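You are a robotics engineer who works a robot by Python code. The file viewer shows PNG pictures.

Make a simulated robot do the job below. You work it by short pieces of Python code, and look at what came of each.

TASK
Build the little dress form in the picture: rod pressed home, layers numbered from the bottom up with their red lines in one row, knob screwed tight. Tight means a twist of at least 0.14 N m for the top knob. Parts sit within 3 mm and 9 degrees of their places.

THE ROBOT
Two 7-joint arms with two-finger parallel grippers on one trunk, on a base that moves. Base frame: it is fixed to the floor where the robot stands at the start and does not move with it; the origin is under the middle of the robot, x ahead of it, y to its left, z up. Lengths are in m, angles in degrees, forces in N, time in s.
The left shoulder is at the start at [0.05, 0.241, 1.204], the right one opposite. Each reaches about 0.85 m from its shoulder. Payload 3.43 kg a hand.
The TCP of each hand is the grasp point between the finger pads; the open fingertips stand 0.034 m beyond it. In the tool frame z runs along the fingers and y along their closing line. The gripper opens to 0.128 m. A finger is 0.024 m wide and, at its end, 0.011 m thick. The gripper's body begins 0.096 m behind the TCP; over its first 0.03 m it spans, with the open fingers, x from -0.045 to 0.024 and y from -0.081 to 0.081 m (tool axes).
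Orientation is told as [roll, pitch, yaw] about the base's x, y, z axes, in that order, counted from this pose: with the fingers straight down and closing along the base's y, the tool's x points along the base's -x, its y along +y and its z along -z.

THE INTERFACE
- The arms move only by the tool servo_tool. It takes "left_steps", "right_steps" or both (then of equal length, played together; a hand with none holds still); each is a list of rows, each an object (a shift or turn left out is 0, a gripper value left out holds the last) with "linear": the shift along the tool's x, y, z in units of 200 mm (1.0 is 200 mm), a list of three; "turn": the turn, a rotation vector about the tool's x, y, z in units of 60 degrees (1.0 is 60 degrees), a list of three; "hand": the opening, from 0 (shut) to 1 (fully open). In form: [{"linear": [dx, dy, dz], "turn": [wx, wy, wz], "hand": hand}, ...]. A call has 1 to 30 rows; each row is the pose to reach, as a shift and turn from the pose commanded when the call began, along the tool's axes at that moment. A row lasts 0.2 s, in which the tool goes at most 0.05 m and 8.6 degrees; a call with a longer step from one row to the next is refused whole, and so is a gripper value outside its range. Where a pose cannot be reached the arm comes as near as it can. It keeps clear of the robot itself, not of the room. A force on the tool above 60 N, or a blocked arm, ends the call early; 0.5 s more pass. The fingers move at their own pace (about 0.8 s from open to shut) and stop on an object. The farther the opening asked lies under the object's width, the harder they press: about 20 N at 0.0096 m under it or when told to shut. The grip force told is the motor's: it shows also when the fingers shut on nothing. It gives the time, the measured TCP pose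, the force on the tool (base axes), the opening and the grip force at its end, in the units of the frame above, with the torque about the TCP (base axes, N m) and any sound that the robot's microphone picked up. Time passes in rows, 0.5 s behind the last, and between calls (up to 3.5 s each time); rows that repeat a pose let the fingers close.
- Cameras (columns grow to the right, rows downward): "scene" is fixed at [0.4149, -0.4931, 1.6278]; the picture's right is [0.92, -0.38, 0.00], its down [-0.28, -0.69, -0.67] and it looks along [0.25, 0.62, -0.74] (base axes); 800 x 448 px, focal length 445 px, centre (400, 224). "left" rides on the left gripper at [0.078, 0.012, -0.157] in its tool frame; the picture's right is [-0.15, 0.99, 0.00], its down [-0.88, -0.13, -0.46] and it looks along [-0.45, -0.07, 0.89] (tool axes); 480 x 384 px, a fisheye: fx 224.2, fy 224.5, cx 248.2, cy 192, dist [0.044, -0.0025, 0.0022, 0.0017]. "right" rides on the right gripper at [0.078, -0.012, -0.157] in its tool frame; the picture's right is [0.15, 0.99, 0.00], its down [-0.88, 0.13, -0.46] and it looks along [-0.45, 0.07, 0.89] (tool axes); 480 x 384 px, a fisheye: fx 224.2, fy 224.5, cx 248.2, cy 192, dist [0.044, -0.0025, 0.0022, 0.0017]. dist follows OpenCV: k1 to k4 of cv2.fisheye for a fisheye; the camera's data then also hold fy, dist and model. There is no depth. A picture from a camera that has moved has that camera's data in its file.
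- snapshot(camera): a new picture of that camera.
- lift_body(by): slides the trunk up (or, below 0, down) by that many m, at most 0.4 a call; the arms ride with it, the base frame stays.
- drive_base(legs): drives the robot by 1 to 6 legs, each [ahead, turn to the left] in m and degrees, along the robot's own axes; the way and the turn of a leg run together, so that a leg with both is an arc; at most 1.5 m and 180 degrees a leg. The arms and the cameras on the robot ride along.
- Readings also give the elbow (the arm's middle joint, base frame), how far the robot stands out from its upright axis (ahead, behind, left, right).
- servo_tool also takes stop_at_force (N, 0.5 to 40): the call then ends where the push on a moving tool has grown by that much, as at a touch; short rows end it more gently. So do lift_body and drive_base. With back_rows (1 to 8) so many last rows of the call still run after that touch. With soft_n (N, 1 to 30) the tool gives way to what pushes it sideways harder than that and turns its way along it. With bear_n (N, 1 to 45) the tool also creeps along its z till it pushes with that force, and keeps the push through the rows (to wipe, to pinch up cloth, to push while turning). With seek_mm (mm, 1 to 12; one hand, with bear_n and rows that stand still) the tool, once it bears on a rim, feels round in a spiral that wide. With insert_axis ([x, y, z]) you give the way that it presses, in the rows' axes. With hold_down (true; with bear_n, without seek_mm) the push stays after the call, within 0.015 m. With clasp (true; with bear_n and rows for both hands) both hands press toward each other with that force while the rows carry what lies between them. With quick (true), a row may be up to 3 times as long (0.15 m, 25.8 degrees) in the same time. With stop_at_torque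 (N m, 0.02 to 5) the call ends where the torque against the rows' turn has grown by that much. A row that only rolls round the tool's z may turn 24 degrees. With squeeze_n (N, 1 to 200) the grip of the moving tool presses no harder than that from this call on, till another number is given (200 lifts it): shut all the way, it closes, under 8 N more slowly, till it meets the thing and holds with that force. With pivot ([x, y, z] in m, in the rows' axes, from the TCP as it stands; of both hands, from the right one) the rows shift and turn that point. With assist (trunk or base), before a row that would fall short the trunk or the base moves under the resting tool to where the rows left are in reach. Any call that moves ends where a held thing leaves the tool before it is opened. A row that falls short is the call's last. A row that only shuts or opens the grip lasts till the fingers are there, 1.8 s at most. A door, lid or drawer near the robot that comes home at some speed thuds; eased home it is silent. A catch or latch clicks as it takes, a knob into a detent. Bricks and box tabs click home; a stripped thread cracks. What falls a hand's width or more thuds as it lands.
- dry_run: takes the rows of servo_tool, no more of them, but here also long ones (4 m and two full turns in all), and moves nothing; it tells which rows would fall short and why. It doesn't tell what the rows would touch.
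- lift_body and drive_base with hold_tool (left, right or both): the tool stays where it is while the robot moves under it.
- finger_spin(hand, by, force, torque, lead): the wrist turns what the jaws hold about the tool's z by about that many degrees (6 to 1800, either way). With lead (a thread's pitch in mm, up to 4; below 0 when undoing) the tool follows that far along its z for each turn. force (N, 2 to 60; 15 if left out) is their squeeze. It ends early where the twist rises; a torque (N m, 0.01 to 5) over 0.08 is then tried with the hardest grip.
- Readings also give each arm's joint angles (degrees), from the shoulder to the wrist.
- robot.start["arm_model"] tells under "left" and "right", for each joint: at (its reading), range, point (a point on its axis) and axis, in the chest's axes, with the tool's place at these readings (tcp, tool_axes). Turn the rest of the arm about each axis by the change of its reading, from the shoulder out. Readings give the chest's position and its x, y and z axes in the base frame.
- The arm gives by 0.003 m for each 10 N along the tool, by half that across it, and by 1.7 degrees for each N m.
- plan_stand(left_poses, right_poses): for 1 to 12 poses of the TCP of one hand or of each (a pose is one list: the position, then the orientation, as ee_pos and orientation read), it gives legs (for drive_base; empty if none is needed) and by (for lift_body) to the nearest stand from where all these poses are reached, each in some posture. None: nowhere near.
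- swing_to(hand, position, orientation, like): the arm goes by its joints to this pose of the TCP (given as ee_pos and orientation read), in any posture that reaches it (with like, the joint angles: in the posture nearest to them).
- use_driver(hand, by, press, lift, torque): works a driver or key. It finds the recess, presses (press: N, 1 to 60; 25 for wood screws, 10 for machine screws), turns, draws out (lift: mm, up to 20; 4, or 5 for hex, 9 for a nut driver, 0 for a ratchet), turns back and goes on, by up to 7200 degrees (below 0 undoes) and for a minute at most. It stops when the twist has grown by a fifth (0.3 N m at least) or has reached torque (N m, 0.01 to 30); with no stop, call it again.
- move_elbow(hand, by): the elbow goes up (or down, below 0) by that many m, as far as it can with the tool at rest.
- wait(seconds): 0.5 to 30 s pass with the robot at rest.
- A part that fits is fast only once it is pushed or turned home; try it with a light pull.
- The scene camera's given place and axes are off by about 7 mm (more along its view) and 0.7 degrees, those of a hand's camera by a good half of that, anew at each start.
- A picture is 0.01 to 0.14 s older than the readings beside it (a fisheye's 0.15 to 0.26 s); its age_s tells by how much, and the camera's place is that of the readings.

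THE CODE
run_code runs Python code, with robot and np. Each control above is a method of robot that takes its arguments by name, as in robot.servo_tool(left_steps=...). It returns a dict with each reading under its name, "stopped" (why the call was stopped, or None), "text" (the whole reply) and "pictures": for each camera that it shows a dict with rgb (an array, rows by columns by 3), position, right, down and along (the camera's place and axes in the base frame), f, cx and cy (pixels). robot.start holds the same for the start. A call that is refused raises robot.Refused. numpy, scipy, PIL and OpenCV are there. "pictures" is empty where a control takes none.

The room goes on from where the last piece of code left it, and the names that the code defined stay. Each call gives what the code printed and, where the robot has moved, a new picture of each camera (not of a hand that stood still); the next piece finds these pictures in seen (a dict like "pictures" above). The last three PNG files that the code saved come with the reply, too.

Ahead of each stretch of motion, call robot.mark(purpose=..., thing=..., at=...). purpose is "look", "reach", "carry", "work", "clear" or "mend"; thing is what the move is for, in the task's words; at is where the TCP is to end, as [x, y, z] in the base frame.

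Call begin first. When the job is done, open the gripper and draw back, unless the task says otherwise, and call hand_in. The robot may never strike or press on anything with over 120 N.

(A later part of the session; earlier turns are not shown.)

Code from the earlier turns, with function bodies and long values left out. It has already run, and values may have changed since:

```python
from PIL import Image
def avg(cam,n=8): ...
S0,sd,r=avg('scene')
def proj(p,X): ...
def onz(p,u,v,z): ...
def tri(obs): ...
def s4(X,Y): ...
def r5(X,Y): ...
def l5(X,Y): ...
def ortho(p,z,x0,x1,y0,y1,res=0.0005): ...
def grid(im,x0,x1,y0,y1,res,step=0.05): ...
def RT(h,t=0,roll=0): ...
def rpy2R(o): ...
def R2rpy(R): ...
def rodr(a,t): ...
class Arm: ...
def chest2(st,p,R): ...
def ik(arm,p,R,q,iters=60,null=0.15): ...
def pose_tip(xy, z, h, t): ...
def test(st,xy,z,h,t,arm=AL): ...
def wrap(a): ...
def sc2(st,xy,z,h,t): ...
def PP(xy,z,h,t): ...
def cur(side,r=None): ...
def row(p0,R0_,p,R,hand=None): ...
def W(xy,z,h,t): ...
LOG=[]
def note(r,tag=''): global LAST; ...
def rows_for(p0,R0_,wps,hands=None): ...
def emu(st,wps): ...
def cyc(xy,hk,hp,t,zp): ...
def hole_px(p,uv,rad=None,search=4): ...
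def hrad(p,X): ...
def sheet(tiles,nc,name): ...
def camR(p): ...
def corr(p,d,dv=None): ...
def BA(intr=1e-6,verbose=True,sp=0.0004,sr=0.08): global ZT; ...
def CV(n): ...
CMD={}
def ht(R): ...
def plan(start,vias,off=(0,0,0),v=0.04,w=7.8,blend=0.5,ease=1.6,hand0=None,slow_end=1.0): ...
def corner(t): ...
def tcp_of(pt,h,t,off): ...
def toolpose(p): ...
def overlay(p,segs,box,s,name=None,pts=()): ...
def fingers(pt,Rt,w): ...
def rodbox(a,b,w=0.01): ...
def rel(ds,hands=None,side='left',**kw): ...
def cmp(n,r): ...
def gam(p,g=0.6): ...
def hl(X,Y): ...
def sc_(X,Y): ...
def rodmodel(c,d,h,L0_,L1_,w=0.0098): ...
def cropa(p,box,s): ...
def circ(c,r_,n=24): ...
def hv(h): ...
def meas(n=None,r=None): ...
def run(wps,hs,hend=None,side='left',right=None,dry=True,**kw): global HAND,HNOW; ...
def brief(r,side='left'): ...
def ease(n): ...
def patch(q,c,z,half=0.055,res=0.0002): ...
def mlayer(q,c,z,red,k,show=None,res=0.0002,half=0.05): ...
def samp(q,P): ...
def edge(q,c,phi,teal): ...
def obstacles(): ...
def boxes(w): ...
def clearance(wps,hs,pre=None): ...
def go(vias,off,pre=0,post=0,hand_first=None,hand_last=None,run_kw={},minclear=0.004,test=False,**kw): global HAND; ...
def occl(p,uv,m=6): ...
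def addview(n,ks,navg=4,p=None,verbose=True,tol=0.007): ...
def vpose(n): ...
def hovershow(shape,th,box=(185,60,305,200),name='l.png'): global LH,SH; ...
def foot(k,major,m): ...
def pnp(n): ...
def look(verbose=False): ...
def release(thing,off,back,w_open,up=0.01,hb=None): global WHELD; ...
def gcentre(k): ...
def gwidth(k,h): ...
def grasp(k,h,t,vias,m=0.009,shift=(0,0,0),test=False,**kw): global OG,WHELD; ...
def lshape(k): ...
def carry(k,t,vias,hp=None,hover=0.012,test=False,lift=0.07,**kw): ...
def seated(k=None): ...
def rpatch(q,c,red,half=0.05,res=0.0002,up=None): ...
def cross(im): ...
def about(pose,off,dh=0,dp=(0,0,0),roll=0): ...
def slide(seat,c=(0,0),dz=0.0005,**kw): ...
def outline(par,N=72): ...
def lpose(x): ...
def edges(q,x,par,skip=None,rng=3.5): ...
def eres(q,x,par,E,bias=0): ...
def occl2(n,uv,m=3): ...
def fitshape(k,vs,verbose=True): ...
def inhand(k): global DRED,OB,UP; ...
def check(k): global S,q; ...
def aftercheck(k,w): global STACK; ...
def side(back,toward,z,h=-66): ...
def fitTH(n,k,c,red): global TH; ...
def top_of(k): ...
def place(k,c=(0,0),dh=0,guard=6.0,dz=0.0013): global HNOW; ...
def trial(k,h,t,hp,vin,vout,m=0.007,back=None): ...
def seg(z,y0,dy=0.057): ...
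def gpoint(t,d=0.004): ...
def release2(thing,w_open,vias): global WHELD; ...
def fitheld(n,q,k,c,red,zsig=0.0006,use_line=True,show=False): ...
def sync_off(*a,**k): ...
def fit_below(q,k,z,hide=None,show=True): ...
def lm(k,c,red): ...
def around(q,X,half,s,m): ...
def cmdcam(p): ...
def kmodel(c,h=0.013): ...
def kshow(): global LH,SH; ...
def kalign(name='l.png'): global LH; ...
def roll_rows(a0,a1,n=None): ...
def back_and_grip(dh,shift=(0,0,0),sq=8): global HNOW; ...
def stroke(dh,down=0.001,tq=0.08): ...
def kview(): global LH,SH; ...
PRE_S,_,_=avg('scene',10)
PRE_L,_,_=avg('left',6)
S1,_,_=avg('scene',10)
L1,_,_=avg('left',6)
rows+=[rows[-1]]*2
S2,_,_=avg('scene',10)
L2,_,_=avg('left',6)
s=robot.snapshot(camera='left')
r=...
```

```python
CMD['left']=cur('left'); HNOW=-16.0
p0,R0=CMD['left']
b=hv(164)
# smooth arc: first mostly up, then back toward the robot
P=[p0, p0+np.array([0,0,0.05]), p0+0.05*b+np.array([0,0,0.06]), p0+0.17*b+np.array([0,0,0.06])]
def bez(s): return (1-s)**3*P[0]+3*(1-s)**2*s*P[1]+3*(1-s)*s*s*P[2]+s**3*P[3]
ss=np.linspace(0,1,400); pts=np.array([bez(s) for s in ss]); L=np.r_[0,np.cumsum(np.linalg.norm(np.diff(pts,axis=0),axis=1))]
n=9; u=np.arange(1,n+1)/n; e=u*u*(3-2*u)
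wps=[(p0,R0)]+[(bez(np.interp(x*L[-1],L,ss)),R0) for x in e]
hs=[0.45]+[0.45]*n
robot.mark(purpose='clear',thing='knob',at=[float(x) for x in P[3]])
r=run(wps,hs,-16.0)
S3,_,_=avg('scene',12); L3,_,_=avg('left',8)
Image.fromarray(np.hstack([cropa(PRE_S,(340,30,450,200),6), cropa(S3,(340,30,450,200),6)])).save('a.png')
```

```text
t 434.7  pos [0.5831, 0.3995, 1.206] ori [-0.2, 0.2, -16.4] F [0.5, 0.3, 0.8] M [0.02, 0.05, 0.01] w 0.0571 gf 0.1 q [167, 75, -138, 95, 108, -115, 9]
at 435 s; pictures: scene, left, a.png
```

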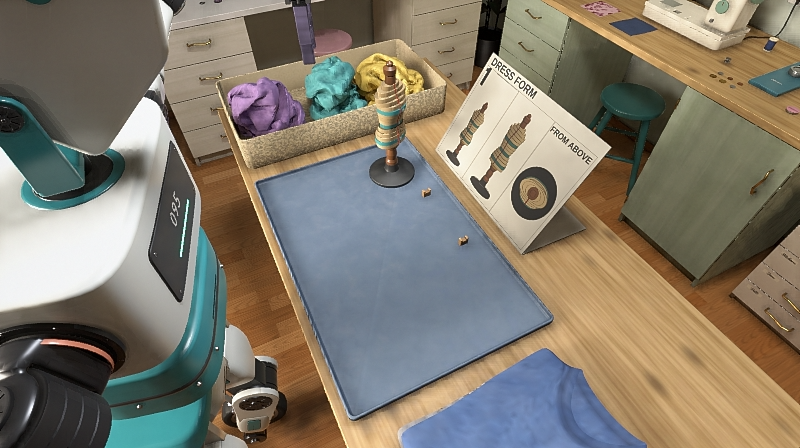

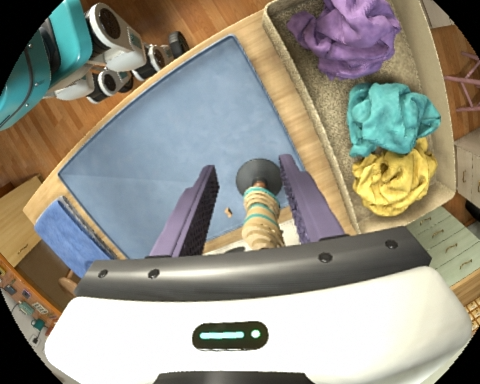

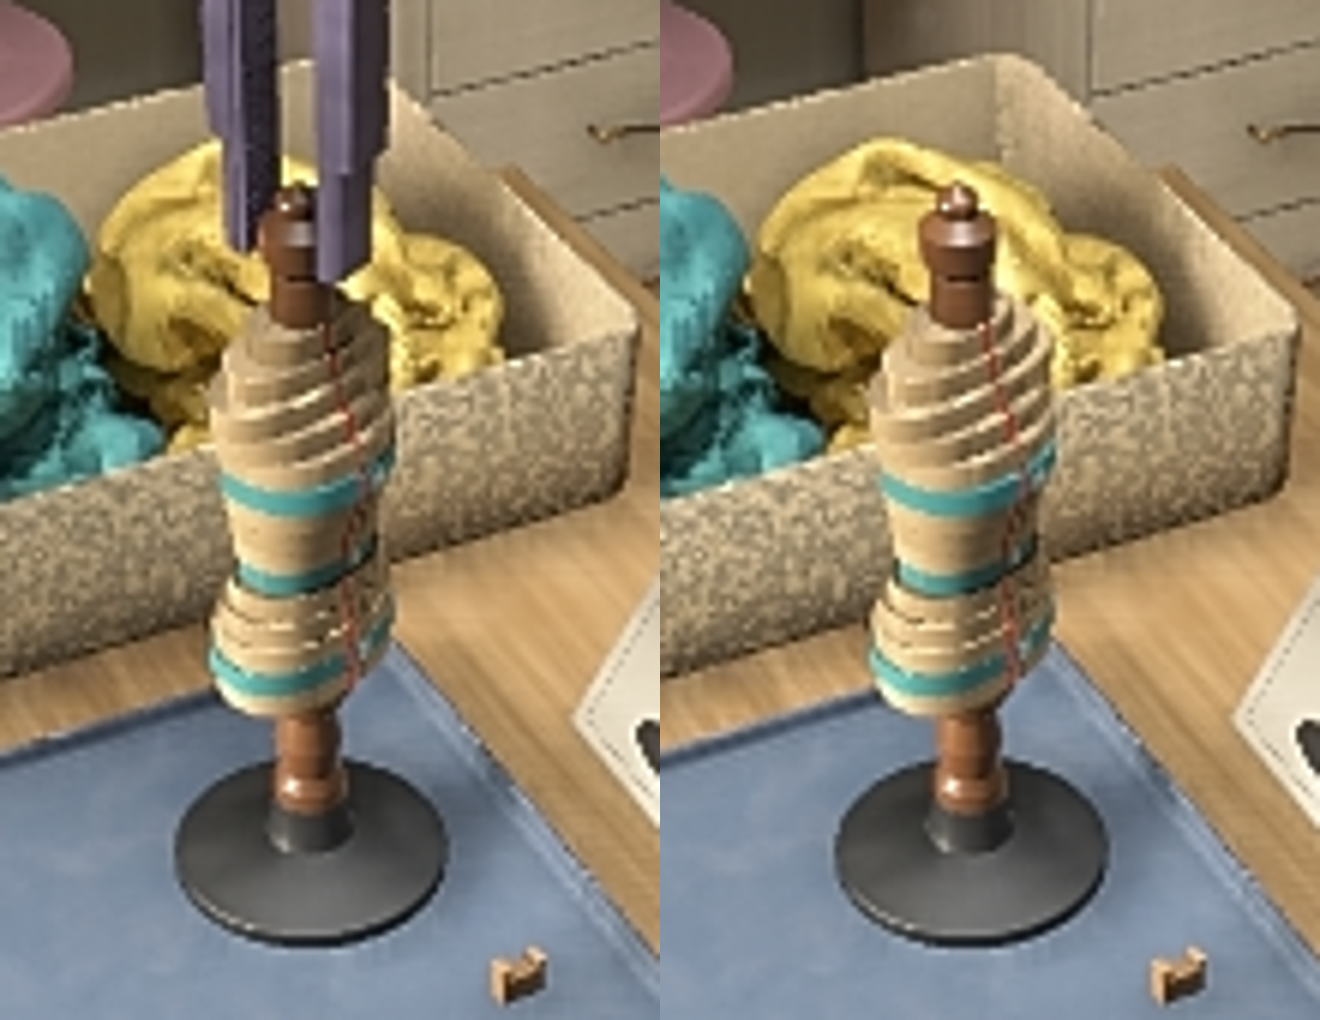

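```python
S4,_,_=avg('scene',30)
A=cropa(S4,(360,50,425,195),7); B=cropa(S4,(435,90,540,210),8)
H=max(A.shape[0],B.shape[0]); pad=lambda X: np.vstack([X,np.zeros((H-X.shape[0],X.shape[1],3),X.dtype)])
Image.fromarray(np.hstack([pad(A),pad(B)])).save('a.png')
s0=S0['rgb'] if isinstance(S0,dict) else S0
s4=S4['rgb'] if isinstance(S4,dict) else S4
Image.fromarray(np.vstack([np.asarray(s0).astype(np.uint8),np.asarray(s4).astype(np.uint8)])).resize((1200,1344),Image.LANCZOS).save('b.png')
Image.fromarray(cropa(S4,(374,54,406,94),22)).save('c.png')
```

```text
at 435 s; pictures: a.png, b.png, c.png
```

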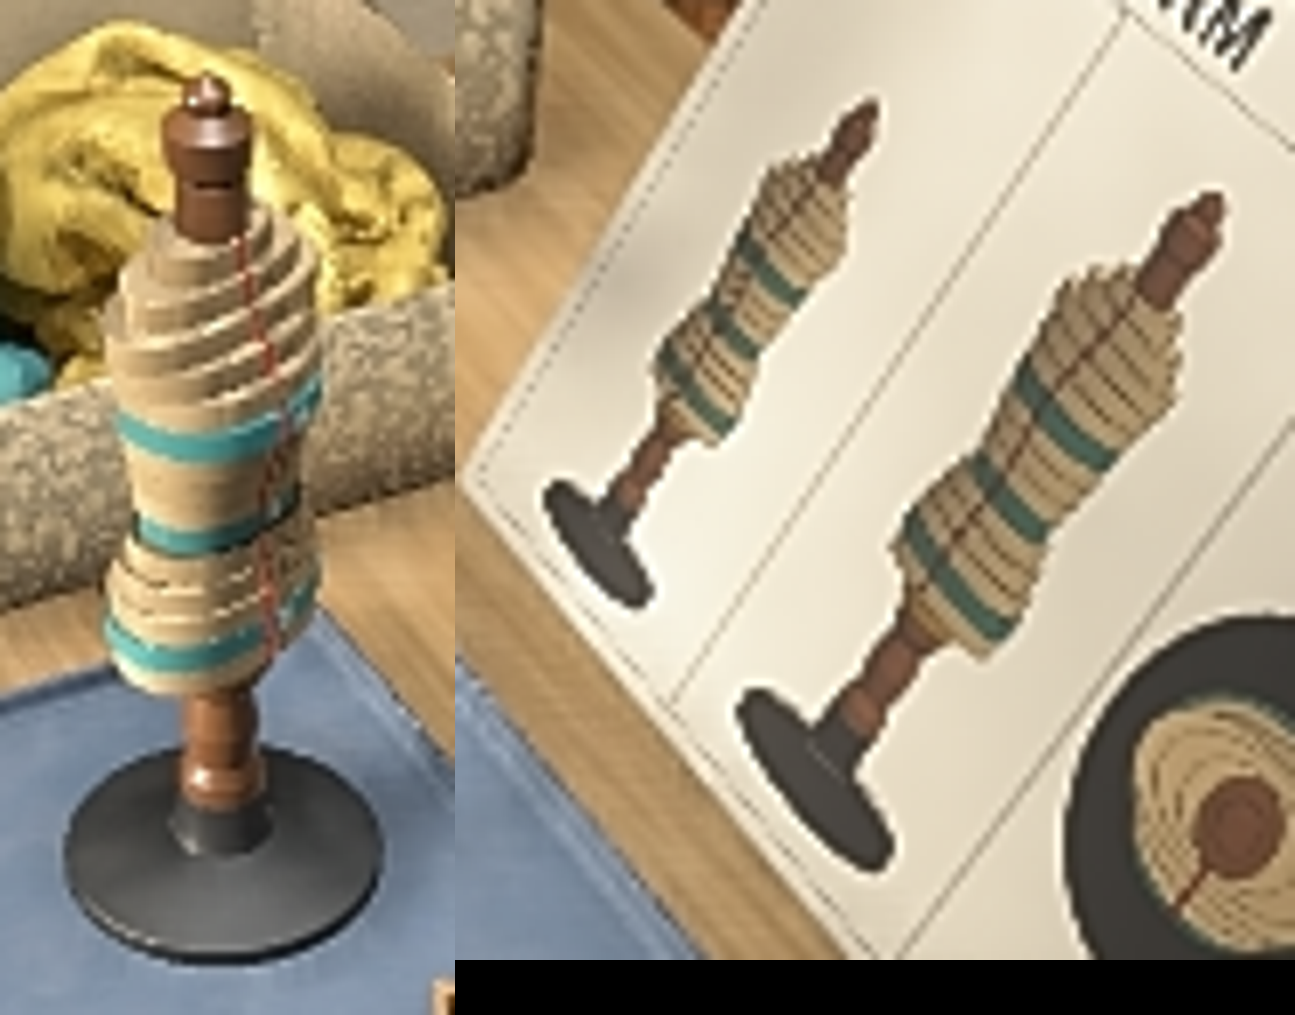

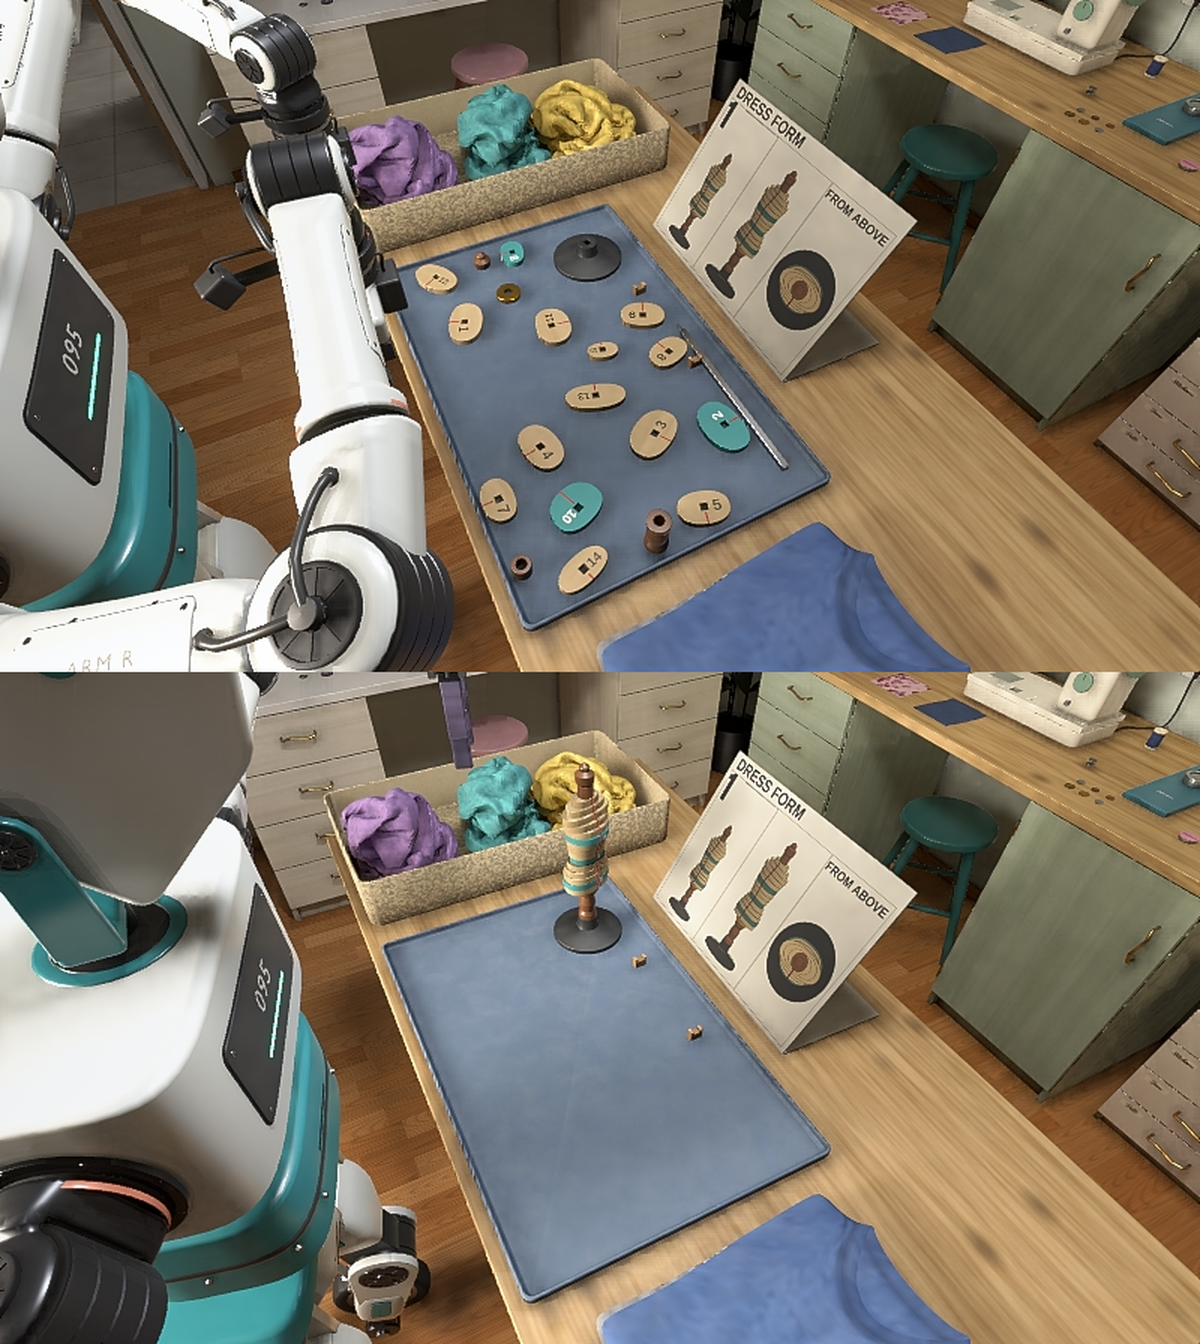

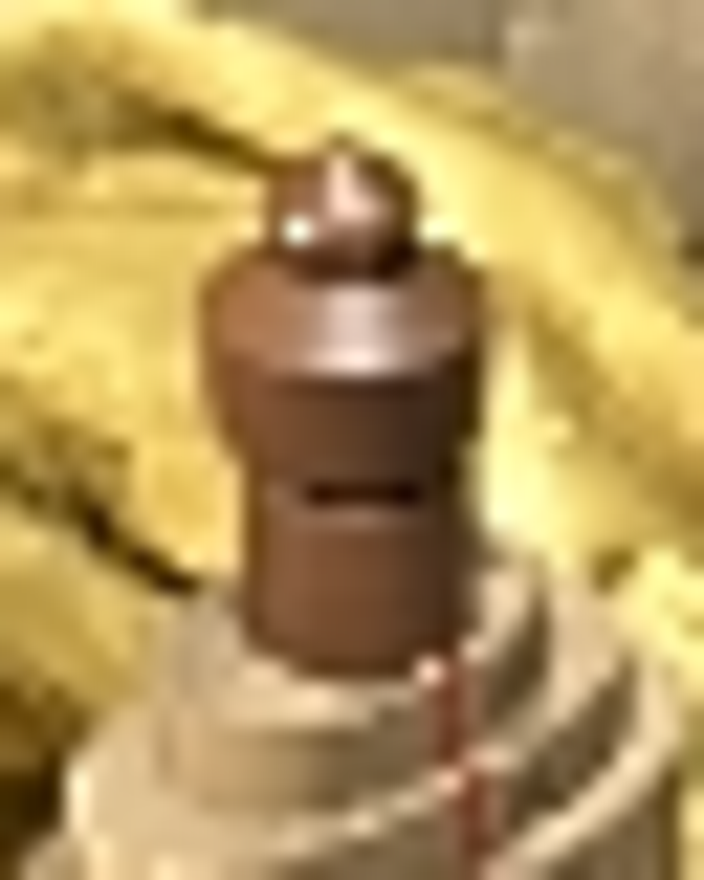

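Request:
hand_in()

```text
Handed in.
```

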